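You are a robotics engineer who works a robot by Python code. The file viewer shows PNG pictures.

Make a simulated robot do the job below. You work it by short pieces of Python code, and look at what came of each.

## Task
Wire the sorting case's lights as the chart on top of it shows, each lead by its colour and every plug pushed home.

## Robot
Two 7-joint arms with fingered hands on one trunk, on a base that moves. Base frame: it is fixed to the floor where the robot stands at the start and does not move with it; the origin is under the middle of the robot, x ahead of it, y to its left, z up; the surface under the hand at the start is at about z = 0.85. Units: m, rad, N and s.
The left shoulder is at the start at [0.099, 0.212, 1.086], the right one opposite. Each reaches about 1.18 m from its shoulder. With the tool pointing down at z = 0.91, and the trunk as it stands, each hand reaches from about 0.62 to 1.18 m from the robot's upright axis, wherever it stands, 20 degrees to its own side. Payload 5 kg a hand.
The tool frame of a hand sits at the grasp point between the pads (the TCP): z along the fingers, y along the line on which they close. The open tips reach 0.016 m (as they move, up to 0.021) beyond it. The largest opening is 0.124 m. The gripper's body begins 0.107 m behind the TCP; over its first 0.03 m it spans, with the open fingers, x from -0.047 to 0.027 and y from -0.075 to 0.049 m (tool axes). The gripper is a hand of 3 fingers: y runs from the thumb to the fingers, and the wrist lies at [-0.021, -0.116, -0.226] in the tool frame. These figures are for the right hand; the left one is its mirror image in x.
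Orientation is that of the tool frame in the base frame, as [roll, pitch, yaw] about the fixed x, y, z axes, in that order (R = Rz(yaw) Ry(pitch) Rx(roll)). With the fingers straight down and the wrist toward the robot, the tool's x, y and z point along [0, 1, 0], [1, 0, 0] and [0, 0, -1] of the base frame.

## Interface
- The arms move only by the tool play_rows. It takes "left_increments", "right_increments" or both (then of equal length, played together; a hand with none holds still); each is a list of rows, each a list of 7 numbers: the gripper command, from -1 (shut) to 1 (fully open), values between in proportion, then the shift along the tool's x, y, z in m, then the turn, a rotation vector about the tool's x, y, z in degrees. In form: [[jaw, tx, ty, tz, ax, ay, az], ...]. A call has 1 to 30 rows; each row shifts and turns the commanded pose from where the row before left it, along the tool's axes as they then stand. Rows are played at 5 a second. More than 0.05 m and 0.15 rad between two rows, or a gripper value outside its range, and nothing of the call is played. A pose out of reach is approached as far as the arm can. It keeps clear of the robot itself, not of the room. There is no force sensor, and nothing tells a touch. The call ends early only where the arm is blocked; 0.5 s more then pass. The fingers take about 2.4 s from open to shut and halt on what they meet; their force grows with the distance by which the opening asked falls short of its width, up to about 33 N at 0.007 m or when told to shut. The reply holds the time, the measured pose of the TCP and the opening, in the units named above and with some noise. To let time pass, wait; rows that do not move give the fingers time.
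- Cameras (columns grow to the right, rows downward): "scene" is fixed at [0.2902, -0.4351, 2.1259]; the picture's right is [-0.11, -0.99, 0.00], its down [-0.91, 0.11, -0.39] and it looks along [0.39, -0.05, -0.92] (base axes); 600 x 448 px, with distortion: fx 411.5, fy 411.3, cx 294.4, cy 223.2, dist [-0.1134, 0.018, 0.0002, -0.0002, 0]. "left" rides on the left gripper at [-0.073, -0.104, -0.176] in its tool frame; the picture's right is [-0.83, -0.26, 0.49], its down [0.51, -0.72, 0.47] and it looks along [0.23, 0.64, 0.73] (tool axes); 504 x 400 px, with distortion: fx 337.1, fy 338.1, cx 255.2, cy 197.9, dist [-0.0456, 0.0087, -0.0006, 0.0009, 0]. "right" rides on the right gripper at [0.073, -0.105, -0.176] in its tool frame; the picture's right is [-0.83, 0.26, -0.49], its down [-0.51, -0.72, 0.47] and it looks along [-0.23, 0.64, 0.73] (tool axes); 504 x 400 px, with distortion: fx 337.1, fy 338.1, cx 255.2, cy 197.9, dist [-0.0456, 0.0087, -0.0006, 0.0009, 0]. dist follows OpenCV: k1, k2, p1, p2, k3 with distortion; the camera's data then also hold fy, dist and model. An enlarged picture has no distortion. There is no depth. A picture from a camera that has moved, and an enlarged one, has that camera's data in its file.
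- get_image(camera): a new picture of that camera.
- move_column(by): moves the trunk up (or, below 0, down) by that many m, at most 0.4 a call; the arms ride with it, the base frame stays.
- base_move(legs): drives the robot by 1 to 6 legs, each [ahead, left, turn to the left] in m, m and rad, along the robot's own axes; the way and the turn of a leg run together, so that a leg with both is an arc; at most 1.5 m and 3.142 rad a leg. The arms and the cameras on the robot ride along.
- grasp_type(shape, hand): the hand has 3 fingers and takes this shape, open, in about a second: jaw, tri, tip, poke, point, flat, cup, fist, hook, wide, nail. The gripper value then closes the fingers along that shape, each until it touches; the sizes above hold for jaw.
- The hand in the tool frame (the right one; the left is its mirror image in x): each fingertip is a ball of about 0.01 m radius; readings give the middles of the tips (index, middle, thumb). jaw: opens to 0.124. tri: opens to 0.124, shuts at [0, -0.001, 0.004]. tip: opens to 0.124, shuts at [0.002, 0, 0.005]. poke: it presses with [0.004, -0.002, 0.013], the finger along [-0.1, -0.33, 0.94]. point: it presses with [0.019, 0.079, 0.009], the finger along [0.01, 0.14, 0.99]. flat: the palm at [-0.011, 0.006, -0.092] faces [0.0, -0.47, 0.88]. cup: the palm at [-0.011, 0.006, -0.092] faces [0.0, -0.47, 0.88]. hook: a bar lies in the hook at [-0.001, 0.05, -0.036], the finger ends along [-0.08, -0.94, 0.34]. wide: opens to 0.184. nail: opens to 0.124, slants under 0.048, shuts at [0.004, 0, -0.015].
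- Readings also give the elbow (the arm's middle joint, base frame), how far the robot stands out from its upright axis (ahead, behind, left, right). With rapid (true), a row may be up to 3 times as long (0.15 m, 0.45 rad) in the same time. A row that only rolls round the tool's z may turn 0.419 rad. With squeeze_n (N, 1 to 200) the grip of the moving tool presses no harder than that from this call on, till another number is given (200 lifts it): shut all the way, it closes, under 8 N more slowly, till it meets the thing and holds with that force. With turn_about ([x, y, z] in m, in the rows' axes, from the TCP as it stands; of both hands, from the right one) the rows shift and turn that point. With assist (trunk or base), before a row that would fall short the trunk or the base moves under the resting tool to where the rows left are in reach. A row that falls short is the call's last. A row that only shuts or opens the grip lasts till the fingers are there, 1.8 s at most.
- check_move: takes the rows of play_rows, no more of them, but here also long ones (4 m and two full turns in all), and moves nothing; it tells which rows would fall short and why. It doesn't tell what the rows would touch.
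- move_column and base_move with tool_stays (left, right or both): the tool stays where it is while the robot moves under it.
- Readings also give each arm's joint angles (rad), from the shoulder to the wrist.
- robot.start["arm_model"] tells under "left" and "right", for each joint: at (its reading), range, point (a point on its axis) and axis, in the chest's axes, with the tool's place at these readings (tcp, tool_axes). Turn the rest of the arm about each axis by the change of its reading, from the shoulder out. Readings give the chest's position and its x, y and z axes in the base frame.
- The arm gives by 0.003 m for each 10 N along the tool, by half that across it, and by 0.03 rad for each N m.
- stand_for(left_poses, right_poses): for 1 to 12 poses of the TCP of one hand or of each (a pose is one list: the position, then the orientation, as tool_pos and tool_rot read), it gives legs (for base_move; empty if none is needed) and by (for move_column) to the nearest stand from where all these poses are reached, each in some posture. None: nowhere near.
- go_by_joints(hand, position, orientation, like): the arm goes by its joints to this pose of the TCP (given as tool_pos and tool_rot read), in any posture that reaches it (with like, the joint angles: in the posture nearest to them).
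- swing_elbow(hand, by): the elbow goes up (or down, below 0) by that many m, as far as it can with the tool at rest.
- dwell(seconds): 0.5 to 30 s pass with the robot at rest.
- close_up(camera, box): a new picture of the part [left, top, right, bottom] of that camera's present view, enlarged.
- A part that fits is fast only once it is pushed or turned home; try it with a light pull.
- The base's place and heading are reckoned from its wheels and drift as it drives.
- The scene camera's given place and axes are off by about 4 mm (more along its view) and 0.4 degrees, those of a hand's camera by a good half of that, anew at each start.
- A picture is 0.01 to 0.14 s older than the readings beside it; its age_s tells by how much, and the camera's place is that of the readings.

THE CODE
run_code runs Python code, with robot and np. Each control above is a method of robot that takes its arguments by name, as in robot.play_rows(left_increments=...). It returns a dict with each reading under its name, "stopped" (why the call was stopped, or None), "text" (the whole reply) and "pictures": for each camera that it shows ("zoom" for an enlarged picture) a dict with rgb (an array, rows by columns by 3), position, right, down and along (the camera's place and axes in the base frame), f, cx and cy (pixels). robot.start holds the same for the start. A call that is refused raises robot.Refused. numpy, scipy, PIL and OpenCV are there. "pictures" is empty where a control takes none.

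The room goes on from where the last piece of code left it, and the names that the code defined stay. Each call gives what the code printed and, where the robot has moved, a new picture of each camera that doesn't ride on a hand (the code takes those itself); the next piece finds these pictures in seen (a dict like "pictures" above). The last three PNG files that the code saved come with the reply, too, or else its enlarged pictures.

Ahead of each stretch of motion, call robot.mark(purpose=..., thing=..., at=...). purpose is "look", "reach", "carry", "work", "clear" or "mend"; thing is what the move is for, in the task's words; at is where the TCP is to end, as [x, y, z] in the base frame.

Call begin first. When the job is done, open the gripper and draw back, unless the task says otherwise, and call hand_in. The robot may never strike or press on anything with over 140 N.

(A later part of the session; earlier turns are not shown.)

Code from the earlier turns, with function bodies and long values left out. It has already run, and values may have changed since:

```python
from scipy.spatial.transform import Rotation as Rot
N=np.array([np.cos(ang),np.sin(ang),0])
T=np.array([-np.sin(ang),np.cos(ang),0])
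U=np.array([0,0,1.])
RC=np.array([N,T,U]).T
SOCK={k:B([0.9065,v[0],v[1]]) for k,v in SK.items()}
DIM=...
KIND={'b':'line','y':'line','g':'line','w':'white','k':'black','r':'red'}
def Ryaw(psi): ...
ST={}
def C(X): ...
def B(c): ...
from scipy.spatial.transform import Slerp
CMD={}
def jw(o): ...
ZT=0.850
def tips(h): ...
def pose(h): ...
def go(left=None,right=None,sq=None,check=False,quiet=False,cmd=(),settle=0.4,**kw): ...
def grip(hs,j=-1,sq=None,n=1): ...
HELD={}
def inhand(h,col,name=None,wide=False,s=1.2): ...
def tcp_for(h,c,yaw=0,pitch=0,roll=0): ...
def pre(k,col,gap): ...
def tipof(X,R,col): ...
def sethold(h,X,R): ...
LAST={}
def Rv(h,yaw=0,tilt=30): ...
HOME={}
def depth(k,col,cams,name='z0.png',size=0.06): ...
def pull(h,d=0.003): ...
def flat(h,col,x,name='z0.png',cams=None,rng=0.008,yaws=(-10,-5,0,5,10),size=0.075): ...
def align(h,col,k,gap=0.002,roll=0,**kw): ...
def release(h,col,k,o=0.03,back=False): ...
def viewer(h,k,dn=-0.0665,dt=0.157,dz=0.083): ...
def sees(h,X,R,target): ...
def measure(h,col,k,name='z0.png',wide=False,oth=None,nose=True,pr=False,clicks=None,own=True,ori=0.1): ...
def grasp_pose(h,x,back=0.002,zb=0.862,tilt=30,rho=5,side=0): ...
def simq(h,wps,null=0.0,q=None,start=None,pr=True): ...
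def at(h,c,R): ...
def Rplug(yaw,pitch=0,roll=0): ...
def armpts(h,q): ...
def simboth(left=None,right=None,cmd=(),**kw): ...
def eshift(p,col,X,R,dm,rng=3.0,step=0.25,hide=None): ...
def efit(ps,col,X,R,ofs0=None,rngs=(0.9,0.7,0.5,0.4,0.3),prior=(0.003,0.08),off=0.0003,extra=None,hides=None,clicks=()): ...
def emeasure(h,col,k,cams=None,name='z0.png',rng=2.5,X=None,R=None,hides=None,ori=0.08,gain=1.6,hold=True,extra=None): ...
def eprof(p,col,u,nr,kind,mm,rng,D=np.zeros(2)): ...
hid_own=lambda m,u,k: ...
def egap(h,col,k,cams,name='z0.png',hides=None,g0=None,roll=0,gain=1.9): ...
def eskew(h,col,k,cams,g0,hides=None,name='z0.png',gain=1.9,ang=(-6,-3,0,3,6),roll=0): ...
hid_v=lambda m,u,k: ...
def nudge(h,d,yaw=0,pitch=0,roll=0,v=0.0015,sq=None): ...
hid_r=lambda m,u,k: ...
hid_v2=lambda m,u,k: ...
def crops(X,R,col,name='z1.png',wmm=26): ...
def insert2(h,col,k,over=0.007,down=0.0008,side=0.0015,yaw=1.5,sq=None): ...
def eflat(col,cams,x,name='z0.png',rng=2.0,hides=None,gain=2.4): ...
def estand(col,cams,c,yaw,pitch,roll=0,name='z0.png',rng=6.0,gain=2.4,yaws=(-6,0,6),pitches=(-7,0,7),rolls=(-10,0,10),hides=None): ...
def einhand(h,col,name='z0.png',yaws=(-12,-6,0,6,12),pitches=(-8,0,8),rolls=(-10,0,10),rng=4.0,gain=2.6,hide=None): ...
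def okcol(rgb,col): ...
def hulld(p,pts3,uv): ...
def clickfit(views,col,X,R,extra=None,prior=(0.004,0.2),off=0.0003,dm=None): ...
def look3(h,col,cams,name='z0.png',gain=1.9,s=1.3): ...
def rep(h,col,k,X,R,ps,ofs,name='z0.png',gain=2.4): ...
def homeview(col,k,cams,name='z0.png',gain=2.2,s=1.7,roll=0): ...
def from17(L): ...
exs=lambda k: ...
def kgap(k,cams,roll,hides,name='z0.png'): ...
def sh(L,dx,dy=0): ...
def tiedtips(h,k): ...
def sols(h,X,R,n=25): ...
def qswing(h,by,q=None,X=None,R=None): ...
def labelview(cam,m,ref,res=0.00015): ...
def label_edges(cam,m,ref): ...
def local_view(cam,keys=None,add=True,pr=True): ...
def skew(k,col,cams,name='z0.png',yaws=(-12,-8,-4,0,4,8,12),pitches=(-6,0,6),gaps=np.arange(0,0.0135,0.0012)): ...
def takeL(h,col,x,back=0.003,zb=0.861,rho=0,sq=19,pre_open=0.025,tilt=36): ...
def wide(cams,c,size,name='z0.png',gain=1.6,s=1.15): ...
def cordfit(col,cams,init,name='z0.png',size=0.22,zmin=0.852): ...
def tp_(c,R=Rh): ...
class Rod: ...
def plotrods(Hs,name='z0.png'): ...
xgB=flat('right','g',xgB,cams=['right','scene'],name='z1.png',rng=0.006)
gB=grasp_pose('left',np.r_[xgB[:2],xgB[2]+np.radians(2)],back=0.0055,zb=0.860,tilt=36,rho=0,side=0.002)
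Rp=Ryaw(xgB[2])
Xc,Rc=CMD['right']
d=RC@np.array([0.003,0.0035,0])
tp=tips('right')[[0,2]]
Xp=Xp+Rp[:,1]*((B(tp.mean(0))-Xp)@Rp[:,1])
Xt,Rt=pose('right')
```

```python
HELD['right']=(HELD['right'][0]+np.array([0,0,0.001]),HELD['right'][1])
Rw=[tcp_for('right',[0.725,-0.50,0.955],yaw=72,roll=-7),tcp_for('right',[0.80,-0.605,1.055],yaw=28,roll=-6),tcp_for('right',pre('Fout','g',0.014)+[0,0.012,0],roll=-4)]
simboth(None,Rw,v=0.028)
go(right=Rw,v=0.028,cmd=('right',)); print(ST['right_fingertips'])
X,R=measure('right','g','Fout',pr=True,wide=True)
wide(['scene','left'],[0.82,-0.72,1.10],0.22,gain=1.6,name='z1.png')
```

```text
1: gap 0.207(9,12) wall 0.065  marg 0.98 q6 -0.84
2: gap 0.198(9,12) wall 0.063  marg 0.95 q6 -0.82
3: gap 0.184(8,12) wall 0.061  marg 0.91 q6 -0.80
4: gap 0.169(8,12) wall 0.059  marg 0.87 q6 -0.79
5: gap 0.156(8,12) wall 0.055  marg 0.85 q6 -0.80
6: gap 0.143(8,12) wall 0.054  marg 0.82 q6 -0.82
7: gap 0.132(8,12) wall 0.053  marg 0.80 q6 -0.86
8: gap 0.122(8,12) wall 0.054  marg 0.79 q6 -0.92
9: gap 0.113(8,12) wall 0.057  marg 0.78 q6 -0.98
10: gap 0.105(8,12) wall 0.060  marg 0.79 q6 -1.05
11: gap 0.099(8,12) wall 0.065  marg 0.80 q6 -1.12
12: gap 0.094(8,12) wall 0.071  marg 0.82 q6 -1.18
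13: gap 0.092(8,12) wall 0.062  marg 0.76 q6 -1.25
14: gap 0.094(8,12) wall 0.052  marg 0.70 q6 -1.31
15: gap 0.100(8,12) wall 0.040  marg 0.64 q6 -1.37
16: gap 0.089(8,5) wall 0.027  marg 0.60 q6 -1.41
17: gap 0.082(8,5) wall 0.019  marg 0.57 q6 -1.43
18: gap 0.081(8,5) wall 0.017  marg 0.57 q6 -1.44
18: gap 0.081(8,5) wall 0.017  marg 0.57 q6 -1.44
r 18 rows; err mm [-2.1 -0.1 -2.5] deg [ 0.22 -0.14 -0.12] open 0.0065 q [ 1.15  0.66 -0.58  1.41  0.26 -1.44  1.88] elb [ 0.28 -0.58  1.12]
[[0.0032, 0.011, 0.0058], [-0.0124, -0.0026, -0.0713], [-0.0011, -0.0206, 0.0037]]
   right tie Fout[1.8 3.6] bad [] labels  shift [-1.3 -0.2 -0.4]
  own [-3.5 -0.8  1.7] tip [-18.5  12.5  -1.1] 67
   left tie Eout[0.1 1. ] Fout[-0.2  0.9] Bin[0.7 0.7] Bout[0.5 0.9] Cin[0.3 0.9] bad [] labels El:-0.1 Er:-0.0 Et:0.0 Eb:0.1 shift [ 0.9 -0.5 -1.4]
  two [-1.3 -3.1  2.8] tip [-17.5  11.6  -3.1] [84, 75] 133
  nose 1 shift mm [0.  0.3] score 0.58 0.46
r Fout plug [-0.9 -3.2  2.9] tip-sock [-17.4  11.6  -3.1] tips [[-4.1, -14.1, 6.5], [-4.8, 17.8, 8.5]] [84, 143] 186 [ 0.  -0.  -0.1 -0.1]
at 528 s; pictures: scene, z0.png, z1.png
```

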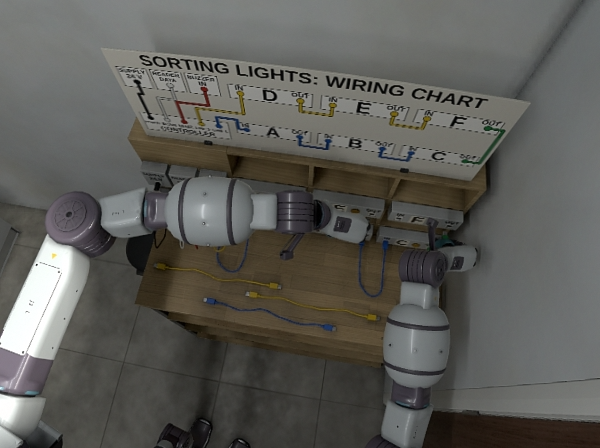

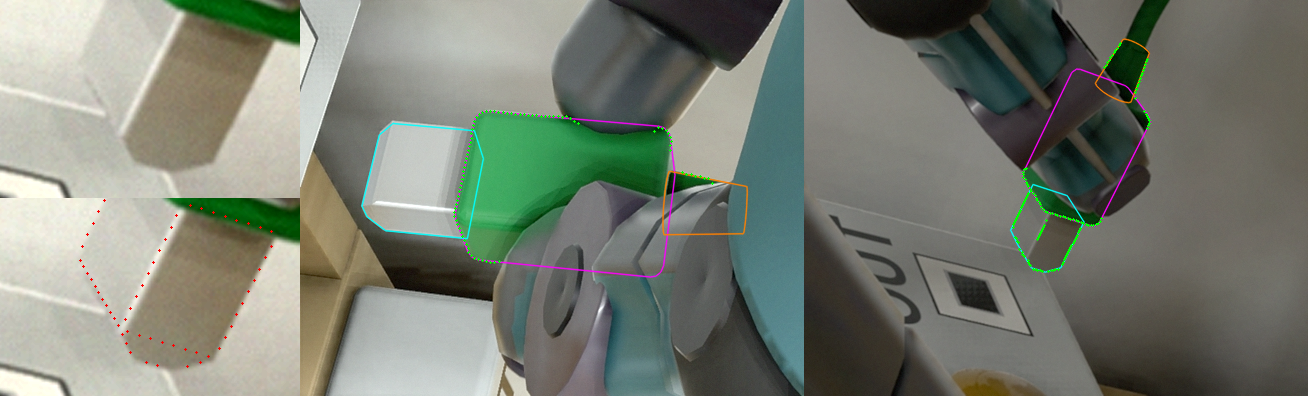

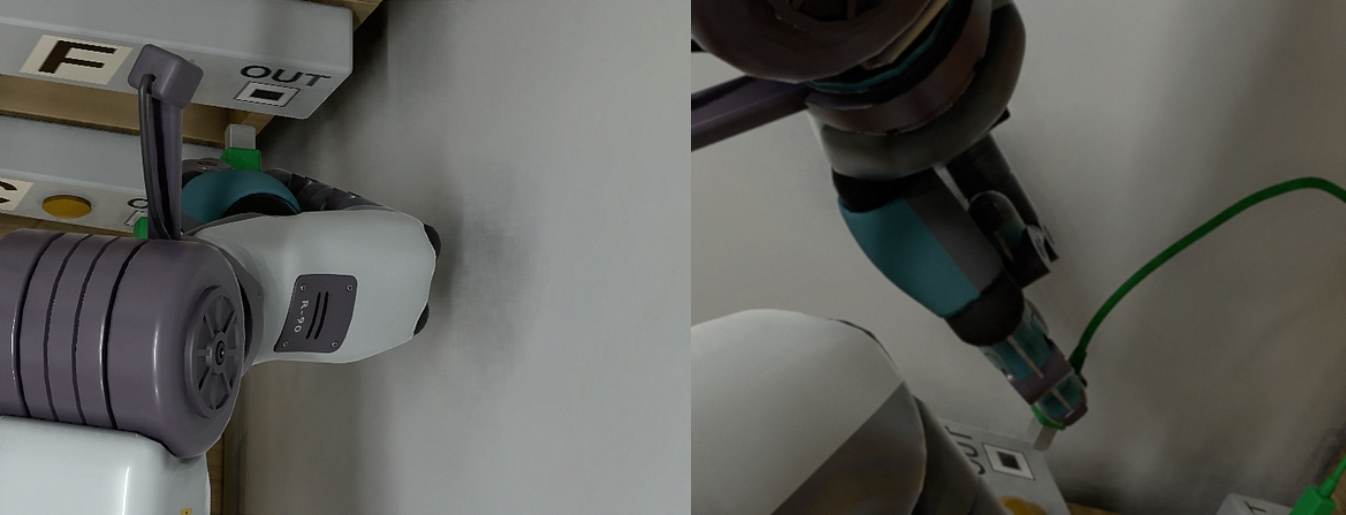

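```python
ok=align('right','g','Fout',gap=0.003,roll=-1.5,pr=True); print(ok)
```

```text
r 6 rows; err mm [-0.3 -2.6 -0.6] deg [-0.27 -0.    0.03] open 0.0065 q [ 1.22  0.61 -0.61  1.31  0.22 -1.48  1.86] elb [ 0.32 -0.57  1.13]
   right tie Fout[-1.1  1. ] bad [] labels  shift [-0.1  1.  -0.6]
  own [-2.8  0.9 -0.4] tip [-1.9 -1.5 -1.2] 80
   left tie Eout[-0.   1.1] Fout[-0.3  1.1] Bin[0.6 0.9] Bout[0.4 1. ] Cin[0.2 1. ] bad [] labels El:-0.1 Er:-0.1 Et:-0.0 Eb:0.0 shift [ 0.9 -0.4 -1.6]
  two [-2.5  0.1 -0.1] tip [-2.  -1.3 -0.2] [82, 60] 123
  nose 1 shift mm [-0.2  0.1] score 0.69 0.56
r Fout plug [-2.2 -0.4  0.2] tip-sock [-1.9 -1.   0.2] tips [[-5.4, -15.7, 5.7], [-6.0, 16.2, 7.9]] [77, 134] 152 [ 0.   0.2 -0.2 -0. ]
True
at 530 s; pictures: scene, z0.png
```

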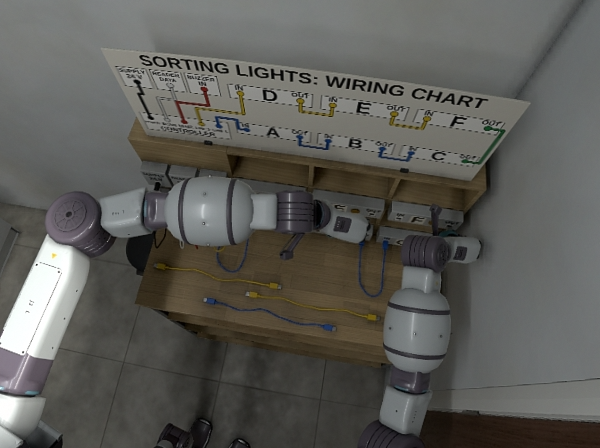

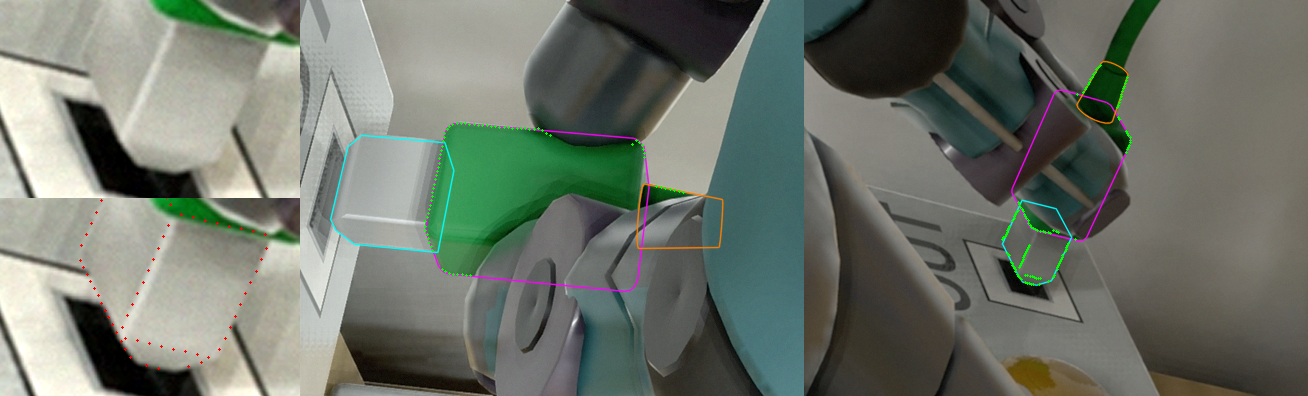

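```python
e=(tipof(LAST['X'],LAST['R'],'g')-SOCK['Fout'])@RC; X,R=pose('right'); X1=X-e[1]*T-e[2]*U
HOME['right']=(X1+0.015*N,R)
go(right=[(X1+0.0007*N,R,None,0.002),(X1+0.006*N,R,None,0.0025)],ease=False,sq=12,settle=0,quiet=True)
go(right=[(X1+0.0165*N+0.0016*T-0.001*U,R,None,0.0025)],ease=False,sq=19,cmd=('right',))
X,R=skew('Fout','g',['right','left'],yaws=(-4,0,4),pitches=(-3,0,3),gaps=np.arange(0,0.0135,0.0012))
print(((np.array([B(t) for t in tips('right')[[0,2]]])-X)@R*1e3).round(1)); v=local_view('right',pr=True)
```

```text
r 5 rows; err mm [-4.9 -1.1  2.7] deg [ 0.05  0.02 -0.27] open 0.0052 q [ 1.25  0.6  -0.63  1.26  0.22 -1.47  1.87] elb [ 0.33 -0.56  1.14]
[(np.float64(0.81), np.float64(4.8), 4, 0), (np.float64(0.77), np.float64(6.0), 4, 0), (np.float64(0.77), np.float64(6.0), 0, 3), (np.float64(0.76), np.float64(4.8), 0, 3)]
Fout front-sock [-5.52 -0.48 -0.1 ] tip-sock [ 7.6 -0.  -0.5] [-1.3  1.9  1.9] [79, 54] 112 [-0.   0.1 -0.1 -0.1]
[[ -4.7 -14.1   6.7]
 [ -5.5  15.5   8.2]]
   right tie Fout[0.4 3.1] bad [] labels  shift [-0.5  0.7 -0.5]
at 532 s; pictures: scene, z0.png
```

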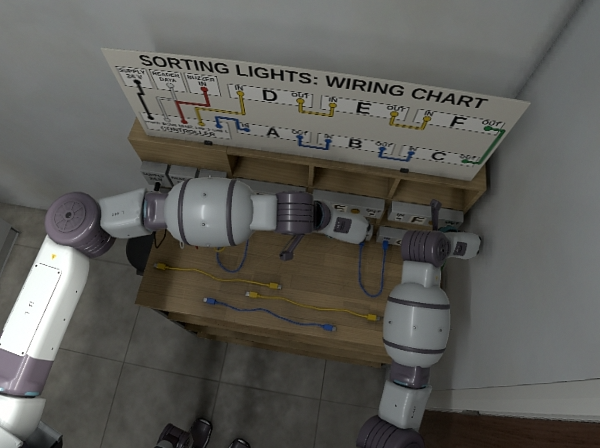

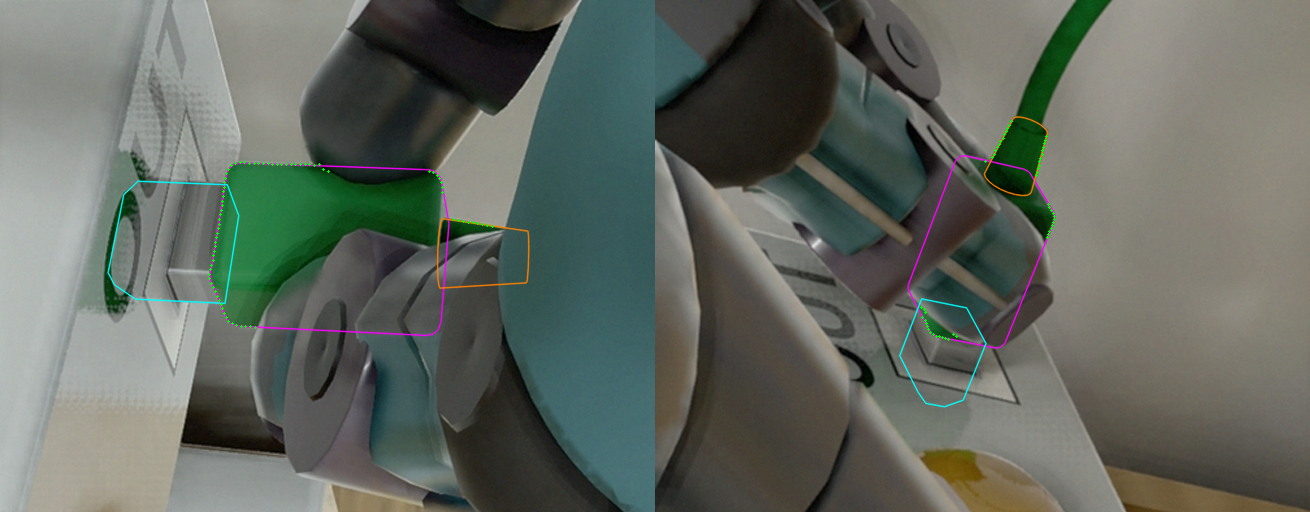

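```python
nudge('right',[0.0065,0.0018,-0.0013],v=0.002)
X,R=skew('Fout','g',['right','left'],yaws=(-4,0,4),pitches=(-3,0,3),gaps=np.arange(0,0.007,0.0012))
print(((np.array([B(t) for t in tips('right')[[0,2]]])-X)@R*1e3).round(1)); v=local_view('right',pr=True)
```

```text
r 4 rows; err mm [-5.3 -2.1  3.1] deg [-0.11 -0.05 -0.21] open 0.0053 q [ 1.26  0.58 -0.64  1.24  0.21 -1.46  1.87] elb [ 0.33 -0.56  1.14]
[(np.float64(0.73), np.float64(1.2), 0, 3), (np.float64(0.73), np.float64(0.0), 0, 0), (np.float64(0.73), np.float64(0.0), 4, 0), (np.float64(0.72), np.float64(0.0), 0, 3)]
Fout front-sock [ 0.55 -1.5  -0.77] tip-sock [13.7 -1.3 -1.1] [-0.9  1.3  0.8] [77, 55] 117 [ 0.   0.1 -0.1 -0. ]
[[ -4.2 -12.7   6.8]
 [ -5.6  17.    8. ]]
   right no sockets seen
at 533 s; pictures: scene, z0.png
```

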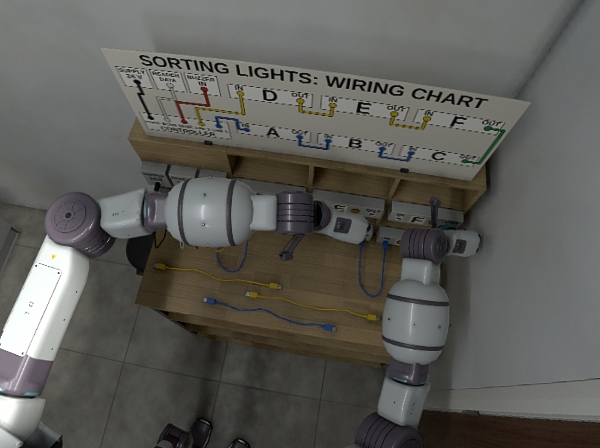

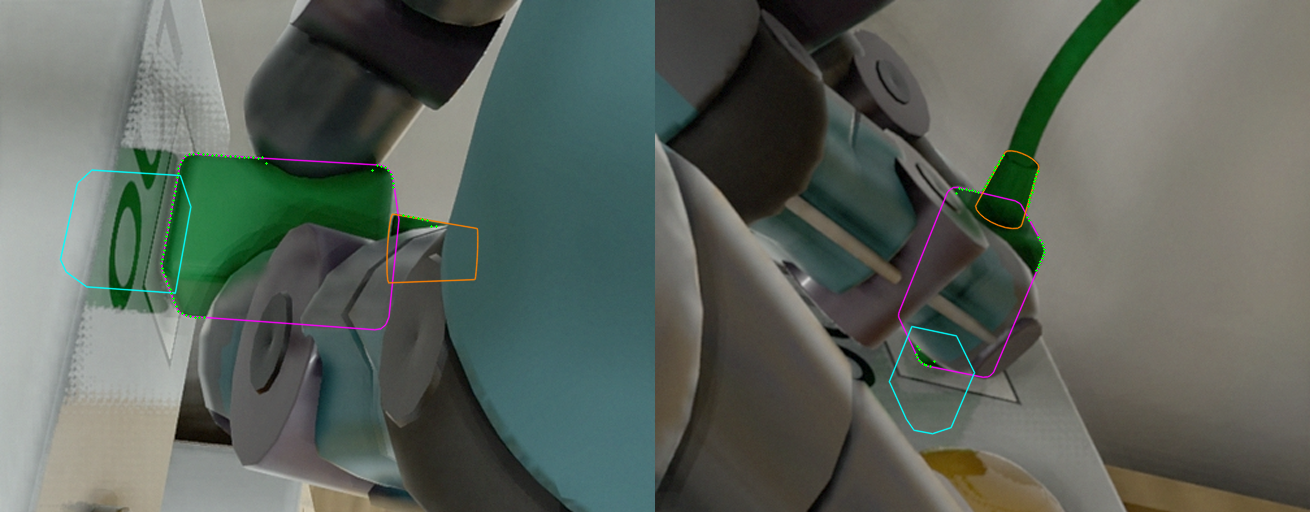

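```python
g=depth('Fout','g',['left'],name=None)
X,R=pose('right'); HOME['right']=(X-0.0015*N,R)
if g<0.0005:
    pull('right',0.003)
    g=depth('Fout','g',['left'],name=None)
    X,R=skew('Fout','g',['right','left'],yaws=(-4,0,4),pitches=(-3,0,3),gaps=np.arange(0,0.004,0.0012))
```

```text
Fout gap mm 0.15 each [0.0] [-0.4  1.   0.7] [52] 40 [-0.  -0.1]
r 3 rows; err mm [ 1.4  0.  -0. ] deg [-0.    0.06  0.14] open 0.0053 q [ 1.25  0.6  -0.63  1.26  0.21 -1.47  1.87] elb [ 0.33 -0.56  1.14]
Fout gap mm -0.29 each [-0.8] [-0.2 -0.   0.3] [58] 44 [ 0.2 -0. ]
[(np.float64(0.78), np.float64(0.0), 0, 0), (np.float64(0.78), np.float64(1.2), -4, 3), (np.float64(0.74), np.float64(0.0), -4, 3), (np.float64(0.73), np.float64(1.2), -4, 0)]
Fout front-sock [-0.05 -0.03 -0.51] tip-sock [13.1 -0.2 -0.7] [-0.5  0.8 -0.8] [72, 56] 110 [ 0.1  0.1 -0.2  0.1]
at 534 s; pictures: scene, z0.png
```

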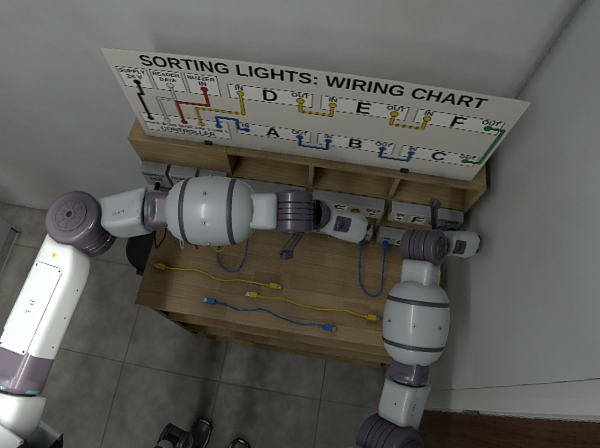

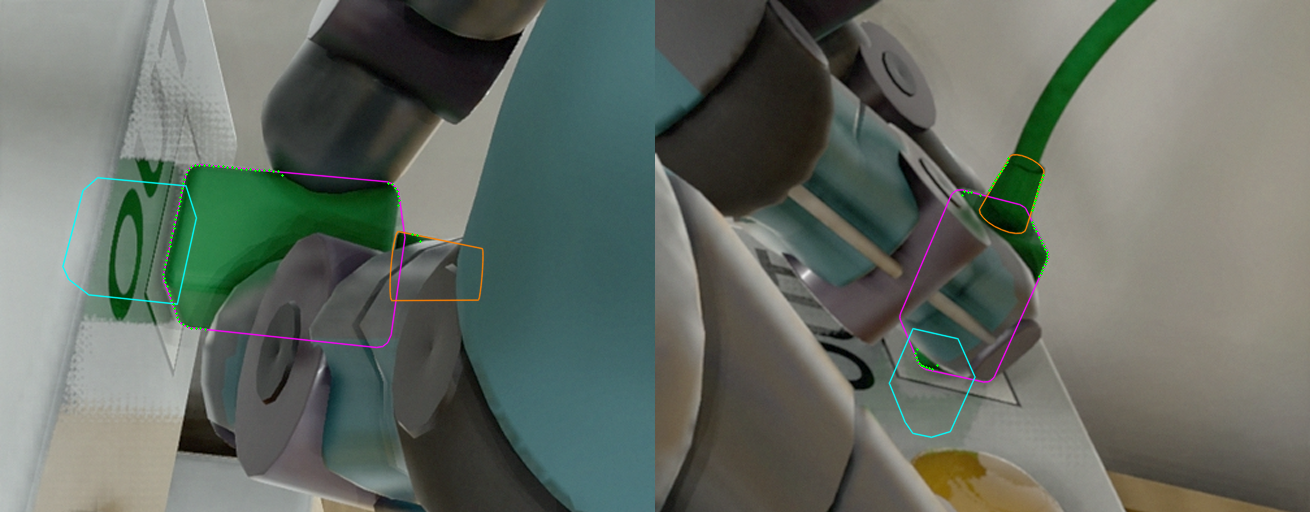

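```python
def recmd(h):
    X,R=pose(h); Xc,Rc=CMD[h]; CMD[h]=((X+Xc)/2,Slerp([0,1],Rot.from_matrix([R,Rc]))(0.5).as_matrix())
def take(h,col,x,back=0.003,zb=0.861,rho=4,sq=18,pre_open=0.025,tilt=33,side=0):
    dm=DIM[KIND[col]]; Xg,Rg=grasp_pose(h,x,back=back,zb=zb,rho=rho,tilt=tilt,side=side); recmd(h); X,R=CMD[h]; j=jw(pre_open)
    wp=[(Xg,Rg,j,0.008)]
    if X[2]-Xg[2]>0.015: wp=[(Xg+0.013*U,Rg,j,0.016)]+wp
    go(**{h:wp},cmd=(h,)); Rp_=Ryaw(x[2]); Xp=B([x[0],x[1],ZT+dm['H']/2]); f=lambda:((np.array([B(t) for t in tips(h)[[0,2]]])-Xp)@Rp_*1e3).round(1).tolist(); print('open tips',f())
    grip([h],sq=sq); grip([h],sq=sq); print('shut tips',f()); tp=tips(h)[[0,2]]
    Xp=Xp+0.001*U; Xp=Xp+Rp_[:,1]*((B(tp.mean(0))-Xp)@Rp_[:,1]); sethold(h,Xp,Rp_)
xR=flat('right','b',np.array([0.612,-0.408,np.radians(-90)]),cams=['scene'],name='z0.png')
xL=flat('left','b',np.array([0.632,-0.035,np.radians(88)]),cams=['scene'],name='z1.png')
gR=grasp_pose('right',xR,back=0.003,zb=0.861,tilt=34,rho=4); gL=grasp_pose('left',xL,back=0.003,zb=0.861,tilt=34,rho=4)
Xr,Rr=pose('right')
Rw=[(Xr-0.03*Rr[:,2]+0.003*T,Rr),at('right',[0.79,-0.61,1.13],Rv('left',30,25)),at('right',[0.68,-0.48,1.02],Rv('right',-105,8)),(gR[0]+0.03*U,gR[1],jw(0.028))]
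Lw=[at('left',[0.81,-0.35,1.16],Rv('left',-2,31)),at('left',[0.74,-0.18,1.15],Rv('left',12,28)),at('left',[0.67,-0.03,1.08],Rv('left',32,26)),at('left',[0.645,0.02,1.0],Rv('left',45,25))+(jw(0.028),)]
q=simboth(Lw,Rw,v=0.04); print(q)
go(left=Lw,right=Rw,v=0.04,check=True)
simq('left',[(gL[0]+0.03*U,gL[1]),gL],q=q['left'],start=Lw[-1][:2],null=0.003)
```

```text
flat b [ 0.6119 -0.4076] -92.8 111 0.83
flat b [ 0.6323 -0.0358] 86.9 84 0.73
1: gap 0.078(8,5) wall 0.009 chord 0.314 marg 0.71 0.53 q6 -0.85 -1.47
3: gap 0.122(8,5) wall 0.013 chord 0.355 marg 0.81 0.48 q6 -0.91 -1.52
5: gap 0.183(8,5) wall 0.025 chord 0.394 marg 0.72 0.52 q6 -0.97 -1.49
7: gap 0.231(8,5) wall 0.048 chord 0.418 marg 0.58 0.54 q6 -1.03 -1.47
9: gap 0.269(8,12) wall 0.072 chord 0.435 marg 0.48 0.57 q6 -1.08 -1.44
11: gap 0.275(8,12) wall 0.063 chord 0.448 marg 0.39 0.57 q6 -1.14 -1.44
13: gap 0.269(8,12) wall 0.057 chord 0.457 marg 0.31 0.56 q6 -1.18 -1.44
15: gap 0.260(8,12) wall 0.053 chord 0.463 marg 0.24 0.57 q6 -1.23 -1.44
17: gap 0.249(8,12) wall 0.051 chord 0.465 marg 0.18 0.57 q6 -1.27 -1.44
19: gap 0.237(8,12) wall 0.051 chord 0.463 marg 0.13 0.56 q6 -1.31 -1.44
21: gap 0.214(8,12) wall 0.055 chord 0.457 marg 0.10 0.47 q6 -1.35 -1.47
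23: gap 0.197(8,12) wall 0.067 chord 0.447 marg 0.08 0.40 q6 -1.40 -1.51
25: gap 0.199(8,12) wall 0.081 chord 0.437 marg 0.07 0.38 q6 -1.43 -1.55
26: gap 0.200(8,12) wall 0.084 chord 0.436 marg 0.07 0.38 q6 -1.43 -1.56
{'left': array([ 1.5334,  1.024 , -1.6008,  2.441 ,  0.4847, -1.4319,  0.859 ]), 'right': array([ 0.9916,  0.8539, -1.1992,  2.1326,  0.063 , -1.5594,  0.7459])}
26 rows: every row is in reach
left fingertips at the last pose, as now bent (base frame): [[0.634, -0.176, 0.999], [0.61, -0.159, 1.061], [0.613, -0.136, 1.0]]
right fingertips at the last pose, as now bent (base frame): [[0.494, -0.554, 0.891], [0.485, -0.519, 0.962], [0.465, -0.545, 0.893]]
l [ 0.632 -0.041  0.895] err 0.0458 margin 0.00 q [ 1.55  0.5  -1.88  2.08  0.57 -2.01  1.64] elb [0.63 0.26 1.21] wrist [ 0.5  -0.14  1.09] cam [ 0.51 -0.19  0.99]
l [ 0.632 -0.041  0.865] err 0.0000 margin 0.02 q [ 1.57  0.47 -1.96  2.04  0.58 -1.99  1.71] elb [0.63 0.25 1.21] wrist [ 0.5  -0.14  1.06] cam [ 0.51 -0.19  0.96]
at 534 s; pictures: scene, z0.png, z1.png
```

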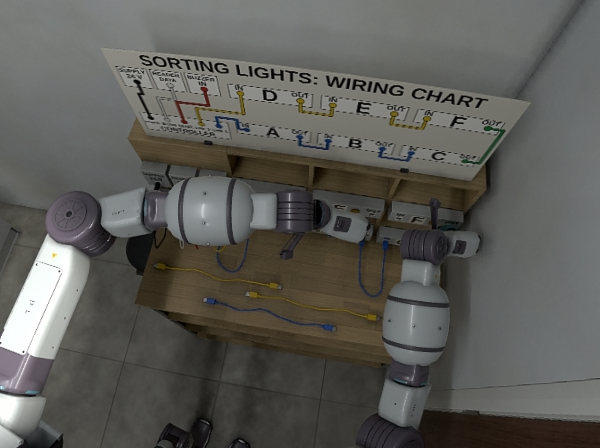

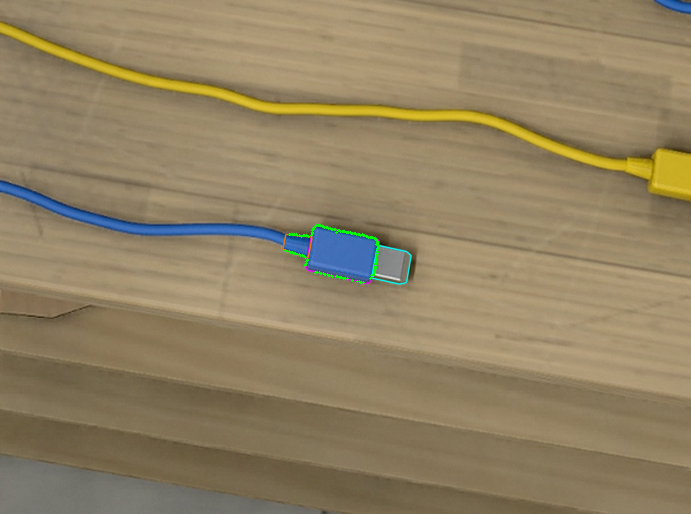

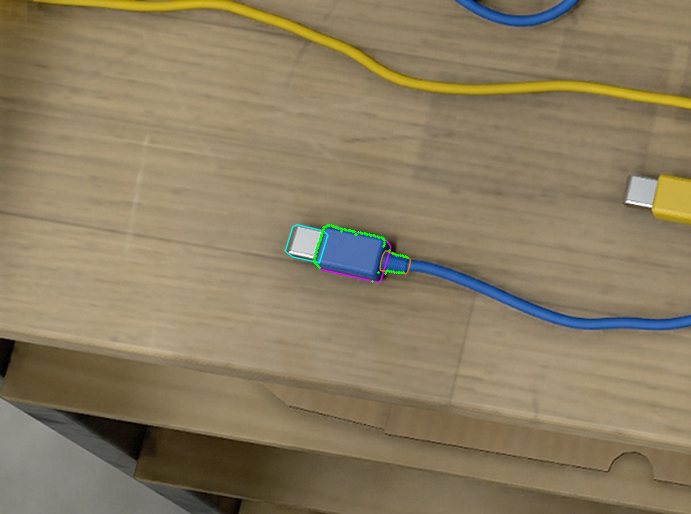

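```python
Lw=[at('left',[0.81,-0.35,1.16],Rv('left',-2,31)),at('left',[0.745,-0.20,1.13],Rv('left',14,28)),at('left',[0.685,-0.08,1.04],Rv('left',36,26)),at('left',[0.655,-0.035,0.945],Rv('left',50,27))+(jw(0.028),)]
q=simboth(Lw,Rw,v=0.04)
release('right','g','Fout',o=0.021)
robot.mark(purpose='reach',thing='blue lead for A OUT to B IN',at=gR[0].tolist())
go(left=Lw,right=Rw,v=0.04)
xR=flat('right','b',xR)
depth('Fout','g',['scene'],name='z1.png')
```

```text
1: gap 0.078(8,5) wall 0.009 chord 0.314 marg 0.71 0.53 q6 -0.85 -1.47
3: gap 0.122(8,5) wall 0.013 chord 0.355 marg 0.81 0.48 q6 -0.91 -1.52
5: gap 0.179(8,5) wall 0.025 chord 0.388 marg 0.73 0.52 q6 -0.97 -1.49
7: gap 0.223(8,5) wall 0.048 chord 0.406 marg 0.61 0.54 q6 -1.03 -1.47
9: gap 0.256(8,12) wall 0.072 chord 0.416 marg 0.51 0.57 q6 -1.09 -1.44
11: gap 0.258(8,12) wall 0.063 chord 0.422 marg 0.43 0.57 q6 -1.15 -1.44
13: gap 0.247(8,12) wall 0.057 chord 0.424 marg 0.37 0.56 q6 -1.21 -1.44
15: gap 0.231(8,12) wall 0.053 chord 0.423 marg 0.31 0.57 q6 -1.26 -1.44
17: gap 0.214(8,12) wall 0.051 chord 0.418 marg 0.27 0.57 q6 -1.32 -1.44
19: gap 0.199(8,12) wall 0.051 chord 0.410 marg 0.23 0.56 q6 -1.37 -1.44
21: gap 0.171(8,12) wall 0.055 chord 0.400 marg 0.21 0.47 q6 -1.43 -1.47
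23: gap 0.148(8,12) wall 0.067 chord 0.386 marg 0.20 0.40 q6 -1.50 -1.51
25: gap 0.123(12,12) wall 0.081 chord 0.374 marg 0.21 0.38 q6 -1.55 -1.55
26: gap 0.121(12,12) wall 0.084 chord 0.373 marg 0.21 0.38 q6 -1.56 -1.56
l 26 rows; err mm [ 1.1 -2.1 -1.1] deg [-0.26  0.01 -0.01] open 0.0275 q [ 1.55  0.82 -1.74  2.31  0.39 -1.53  1.03] elb [0.59 0.4  1.23]
r 26 rows; err mm [ 1.4  2.5 -1.3] deg [-0.05  0.14 -0.66] open 0.0266 q [ 0.98  0.84 -1.19  2.13  0.06 -1.58  0.74] elb [ 0.19 -0.61  1.09]
flat b [ 0.6125 -0.408 ] -93.3 107 0.99
Fout gap mm 0.1 each [0.4] [-0.2 -0.1 -0.4] [55] 48 [-0.1 -0. ]
at 541 s; pictures: scene, z0.png, z1.png
```

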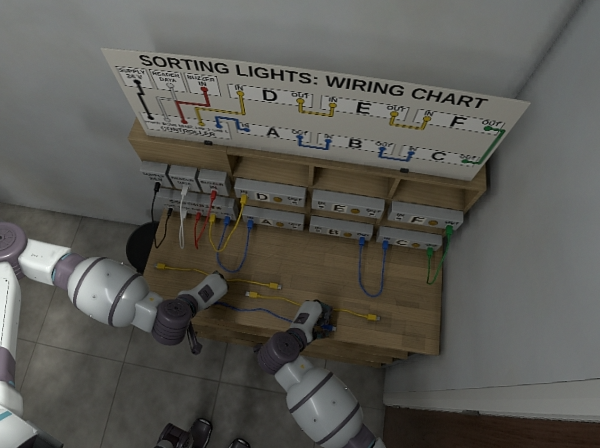

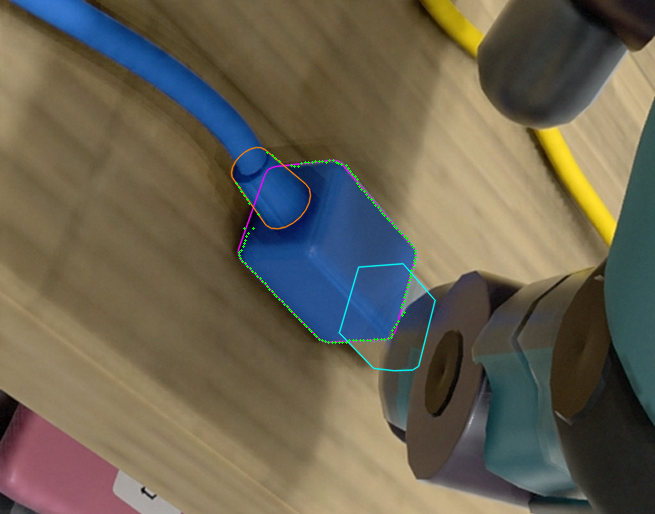

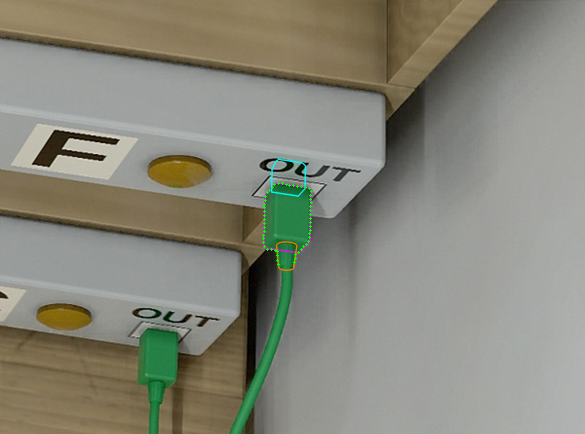

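```python
take('right','b',xR,back=0.0035,zb=0.861,rho=4,sq=18,tilt=34)
X,R,p,im=inhand('right','b',name='z1.png'); print('tool frame',(HELD['right'][0]*1e3).round(1))
PY=cordfit('y',['scene','right','left'],[[0.868,-0.111,1.075],[0.83,-0.105,1.068],[0.795,-0.09,1.04],[0.775,-0.06,0.995],[0.775,-0.025,0.945],[0.80,0.003,0.905],[0.835,0.013,0.894],[0.868,0.015,0.895]],size=0.3)
```

```text
r 4 rows; err mm [1.  2.2 1.2] deg [-0.05  0.38 -0.24] open 0.0255 q [ 0.96  0.83 -1.21  2.09  0.03 -1.54  0.76] elb [ 0.19 -0.6   1.08]
open tips [[-7.2, 23.4, 5.6], [-4.9, -21.7, 6.2]]
r open 0.0106 tips [0.0022, 0.0126, 0.0051] [-0.0025, -0.0167, 0.0032] dev [2.7 1.2 1.6]
r open 0.0092 tips [0.0027, 0.0139, 0.0061] [-0.0016, -0.0167, 0.0032] dev [2.3 0.6 1.6]
shut tips [[-5.6, 16.8, 4.1], [-3.7, -14.0, 6.7]]
r plug [ 0.6135 -0.4065  0.8589] [ -6.5  -3.8 -95.5] tips in plug [[-4.5, 15.3, 4.0], [-1.3, -15.5, 2.8]] {'n': 45, 'med': 0.033, 'sd': array([0.16, 0.15, 0.12, 0.55, 0.58, 0.75])}
tool frame [-0.3 -2.   9. ]
[[0.868, -0.1101, 1.0684], [0.8359, -0.107, 1.063], [0.8079, -0.0928, 1.0388], [0.7912, -0.0614, 0.9965], [0.7906, -0.0274, 0.9472], [0.8135, -0.0, 0.9073], [0.8436, 0.0117, 0.896], [0.8709, 0.0147, 0.8962]]
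at 544 s; pictures: scene, z1.png, z0.png
```

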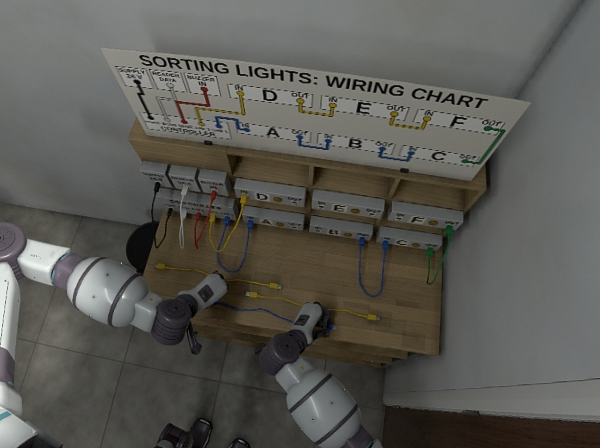

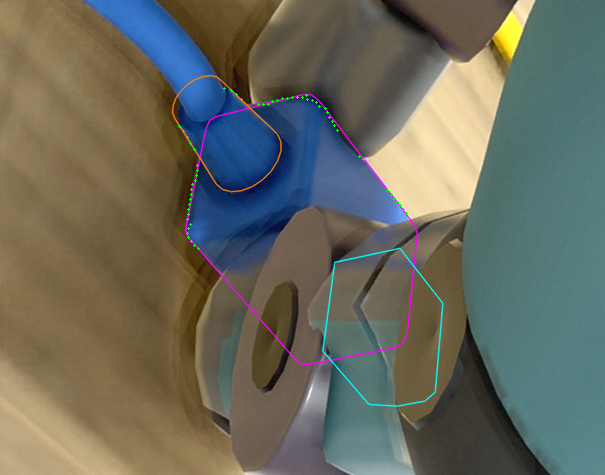

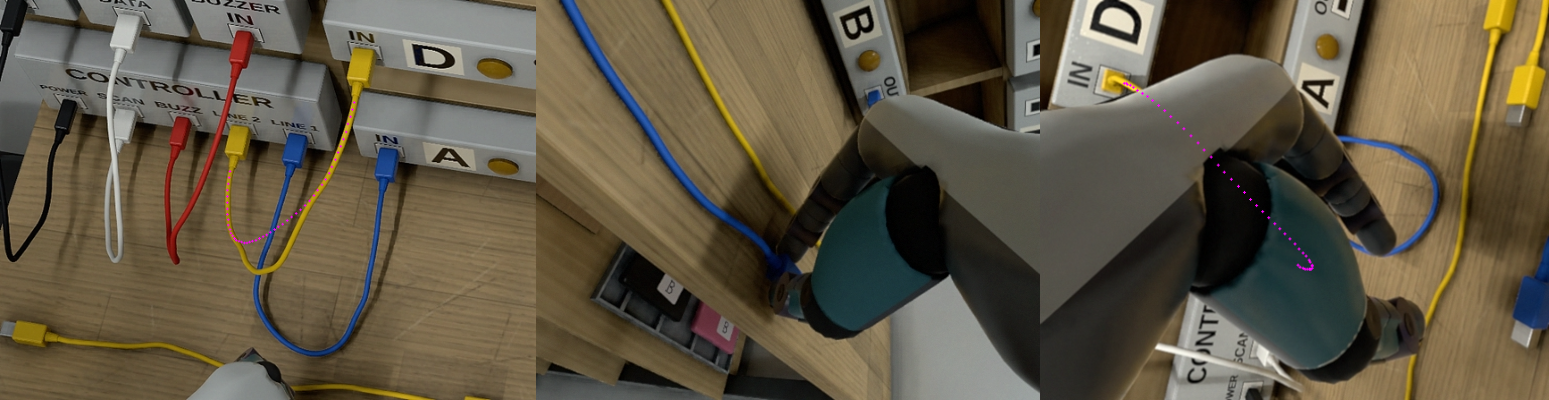

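```python
Xr,Rr=CMD['right']
HELD['right']=(HELD['right'][0],Rot.from_matrix([HELD['right'][1],pose('right')[1].T@Rplug(-93,0,-2)]).mean().as_matrix())
Rw=[(Xr+0.025*U,Rr),tcp_for('right',[0.625,-0.385,0.925],yaw=-48,pitch=4)]
gL=grasp_pose('left',np.r_[xL[:2],xL[2]-0.06],back=0.003,zb=0.861,tilt=32,rho=4)
Lw=[at('left',[0.65,-0.036,0.935],Rv('left',54,28)),(gL[0]+0.03*U,gL[1])]
q=simboth(Lw,Rw,v=0.025,cmd=('right',)); print(q)
go(left=Lw+[gL],right=Rw+[Rw[-1]],v=0.025,check=True,cmd=('right',))
```

```text
1: gap 0.120(12,5) wall 0.090 chord 0.344 marg 0.21 0.42 q6 -1.54 -1.54
2: gap 0.110(12,12) wall 0.088 chord 0.340 marg 0.22 0.40 q6 -1.60 -1.56
3: gap 0.095(12,12) wall 0.076 chord 0.336 marg 0.23 0.37 q6 -1.67 -1.48
4: gap 0.088(12,12) wall 0.063 chord 0.333 marg 0.25 0.34 q6 -1.74 -1.37
5: gap 0.087(12,12) wall 0.052 chord 0.331 marg 0.20 0.32 q6 -1.80 -1.26
6: gap 0.092(12,12) wall 0.042 chord 0.328 marg 0.14 0.31 q6 -1.87 -1.13
7: gap 0.101(12,12) wall 0.034 chord 0.325 marg 0.08 0.31 q6 -1.93 -1.01
8: gap 0.112(12,12) wall 0.028 chord 0.322 marg 0.03 0.32 q6 -1.98 -0.89
9: gap 0.122(12,12) wall 0.023 chord 0.318 marg 0.00! 0.33 q6 -2.01 -0.77
10: gap 0.128(12,7) wall 0.021 chord 0.316 marg 0.00! 0.35 q6 -2.01 -0.70
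11: gap 0.125(12,8) wall 0.020 chord 0.315 marg 0.00! 0.35 q6 -2.01 -0.68
11: gap 0.125(12,8) wall 0.020 chord 0.315 marg 0.00! 0.35 q6 -2.01 -0.68
{'left': array([ 1.4966,  0.5484, -1.8225,  2.1176,  0.4733, -2.0071,  1.564 ]), 'right': array([ 1.096 ,  1.1437, -1.2464,  2.1615,  0.5075, -0.6751,  0.1829])}
12 rows: every row is in reach
left fingertips at the last pose, as now bent (base frame): [[0.618, -0.215, 0.861], [0.581, -0.223, 0.919], [0.575, -0.197, 0.859]]
right fingertips at the last pose, as now bent (base frame): [[0.514, -0.527, 0.928], [0.478, -0.521, 0.996], [0.488, -0.543, 0.928]]
at 544 s; pictures: scene
```

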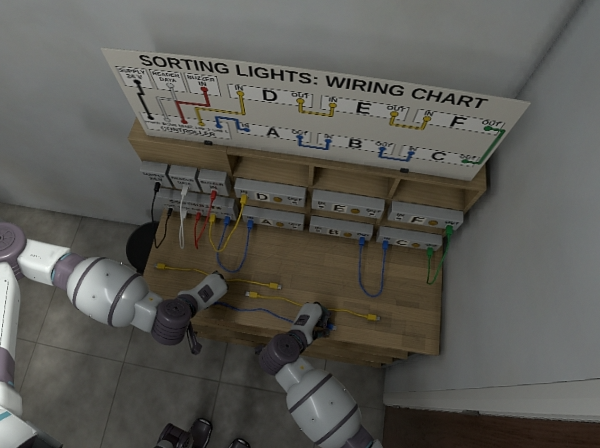

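```python
Rw=[(Xr+0.025*U,Rr),tcp_for('right',[0.63,-0.38,0.925],yaw=-54,pitch=4)]
robot.mark(purpose='reach',thing='blue lead, left plug',at=gL[0].tolist())
recmd('left')
go(left=Lw,right=Rw,v=0.025,cmd=('right','left'),sq=13)
xL=flat('left','b',xL,rng=0.02,yaws=(-20,-10,0,10,20),size=0.09)
X,R,p,im=inhand('right','b',name='z1.png'); print('tool frame',(HELD['right'][0]*1e3).round(1))
```

```text
l 9 rows; err mm [-0.   0.3 -0.2] deg [-0.12 -0.13  0.25] open 0.0277 q [ 1.52  0.54 -1.85  2.12  0.49 -2.02  1.6 ] elb [0.62 0.28 1.2 ]
r 9 rows; err mm [ 1.9  0.6 -0.6] deg [-0.02  0.12 -0.24] open 0.0082 q [ 1.09  1.1  -1.24  2.18  0.4  -0.8   0.33] elb [ 0.12 -0.67  1.18]
flat b [ 0.6318 -0.0433] 70.8 113 0.57
r plug [ 0.6326 -0.3798  0.9232] [  2.5   4.2 -50.6] tips in plug [[-4.8, 16.2, 5.0], [-3.0, -16.8, 4.8]] {'n': 71, 'med': 0.027, 'sd': array([0.18, 0.15, 0.14, 0.3 , 0.47, 0.48])}
tool frame [-0.4 -1.8 10.4]
at 547 s; pictures: scene, z0.png, z1.png
```

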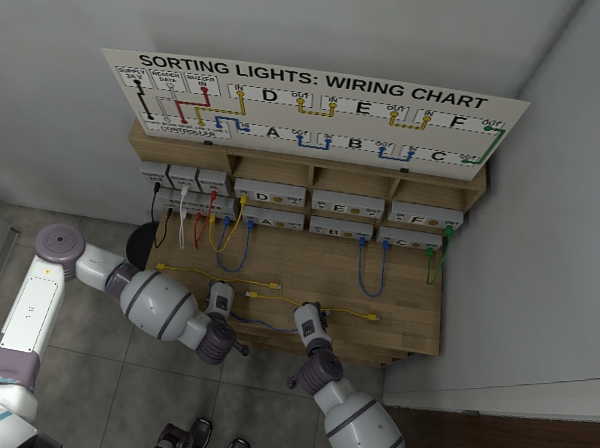

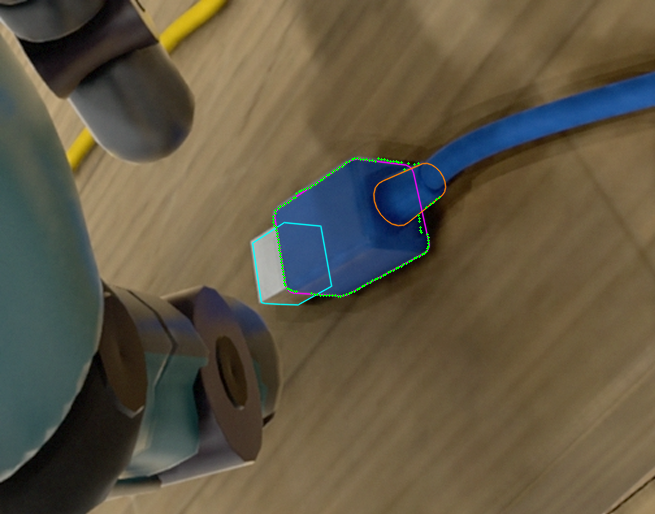

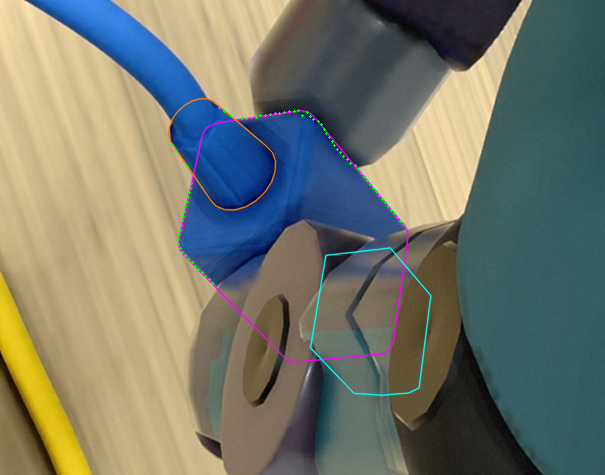

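```python
take('left','b',xL,back=0.003,zb=0.8608,rho=4,sq=18,tilt=35)
X,R,p,im=inhand('left','b',name='z1.png'); print('tool frame',(HELD['left'][0]*1e3).round(1))
Xl,Rl=CMD['left']
vw=viewer('right','Aout'); print(sees('right',*vw,SOCK['Aout']-0.005*N))
Lw=[(Xl+0.028*U,Rl),tcp_for('left',[0.70,-0.17,0.925],yaw=38),tcp_for('left',[0.79,-0.245,0.915],yaw=8),tcp_for('left',pre('Aout','b',0.012))]
Rw=[tcp_for('right',[0.64,-0.385,0.935],yaw=-48,pitch=3),tcp_for('right',[0.70,-0.42,0.96],yaw=-28,pitch=2),at('right',[0.775,-0.415,0.975],Rv('right',-8,31)),vw]
q=simboth(Lw,Rw,v=0.028,cmd=('left','right'))
def cordclear(h,q,P): return min(np.linalg.norm(P-C(a),axis=1).min()-r for a,r in armpts(h,q))
print('yellow cord clearance',cordclear('left',q['left'],PY))
go(left=Lw,right=Rw,v=0.028,check=True,cmd=('left','right'))
```

```text
l 5 rows; err mm [-1.4 -2.4  2.1] deg [ 0.06  0.26 -0.14] open 0.0231 q [ 1.54  0.52 -1.97  2.13  0.37 -1.9   1.48] elb [0.62 0.27 1.2 ]
open tips [[-6.7, -21.7, 6.3], [-4.3, 22.2, 7.3]]
l open 0.0087 tips [-0.0033, 0.0124, 0.0064] [0.0019, -0.0166, 0.003] dev [-0.4 -1.8  1.7]
l open 0.0083 tips [-0.0033, 0.0124, 0.0064] [0.0019, -0.0166, 0.003] dev [-0.3 -2.3  1.2]
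shut tips [[-6.9, -13.6, 2.7], [-4.5, 15.8, 6.3]]
l plug [ 0.63   -0.0447  0.858 ] [ 2.3 -2.7 70.8] tips in plug [[-5.0, -14.7, 2.3], [-2.5, 14.7, 4.6]] {'n': 51, 'med': 0.029, 'sd': array([0.19, 0.14, 0.16, 0.47, 0.72, 0.73])}
tool frame [ 0.6 -2.5  9.6]
clear 9 mm, px 256,185, dist 0.39, az 51, el 31
1: gap 0.126(12,12) wall 0.026 chord 0.305 marg 0.10 0.34 q6 -1.90 -0.79
2: gap 0.126(12,12) wall 0.025 chord 0.306 marg 0.09 0.34 q6 -1.92 -0.80
3: gap 0.144(12,12) wall 0.023 chord 0.307 marg 0.13 0.37 q6 -1.88 -0.76
4: gap 0.163(12,12) wall 0.020 chord 0.298 marg 0.21 0.41 q6 -1.80 -0.69
5: gap 0.152(8,8) wall 0.017 chord 0.281 marg 0.30 0.45 q6 -1.70 -0.62
6: gap 0.134(8,8) wall 0.015 chord 0.261 marg 0.36 0.50 q6 -1.60 -0.57
7: gap 0.117(8,8) wall 0.015 chord 0.240 marg 0.40 0.54 q6 -1.48 -0.53
8: gap 0.104(8,8) wall 0.016 chord 0.224 marg 0.43 0.59 q6 -1.35 -0.51
9: gap 0.090(8,9) wall 0.019 chord 0.209 marg 0.48 0.65 q6 -1.22 -0.53
10: gap 0.075(8,9) wall 0.023 chord 0.196 marg 0.53 0.71 q6 -1.08 -0.57
11: gap 0.064(8,9) wall 0.030 chord 0.185 marg 0.59 0.78 q6 -0.94 -0.63
12: gap 0.057(8,9) wall 0.038 chord 0.178 marg 0.59 0.85 q6 -0.78 -0.70
13: gap 0.055(8,9) wall 0.048 chord 0.175 marg 0.57 0.93 q6 -0.64 -0.77
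14: gap 0.053(8,9) wall 0.060 chord 0.174 marg 0.55 0.98 q6 -0.53 -0.83
15: gap 0.054(8,9) wall 0.074 chord 0.175 marg 0.52 0.94 q6 -0.42 -0.89
16: gap 0.056(8,9) wall 0.084 chord 0.177 marg 0.49 0.92 q6 -0.35 -0.94
17: gap 0.056(8,9) wall 0.088 chord 0.178 marg 0.48 0.92 q6 -0.32 -0.95
17: gap 0.056(8,9) wall 0.088 chord 0.178 marg 0.48 0.92 q6 -0.32 -0.95
yellow cord clearance 0.017830068053631208
17 rows: every row is in reach
left fingertips at the last pose, as now bent (base frame): [[0.759, -0.491, 0.898], [0.741, -0.46, 0.967], [0.77, -0.462, 0.9]]
right fingertips at the last pose, as now bent (base frame): [[0.706, -0.608, 0.972], [0.677, -0.617, 1.046], [0.7, -0.639, 0.976]]
at 550 s; pictures: scene, z1.png
```

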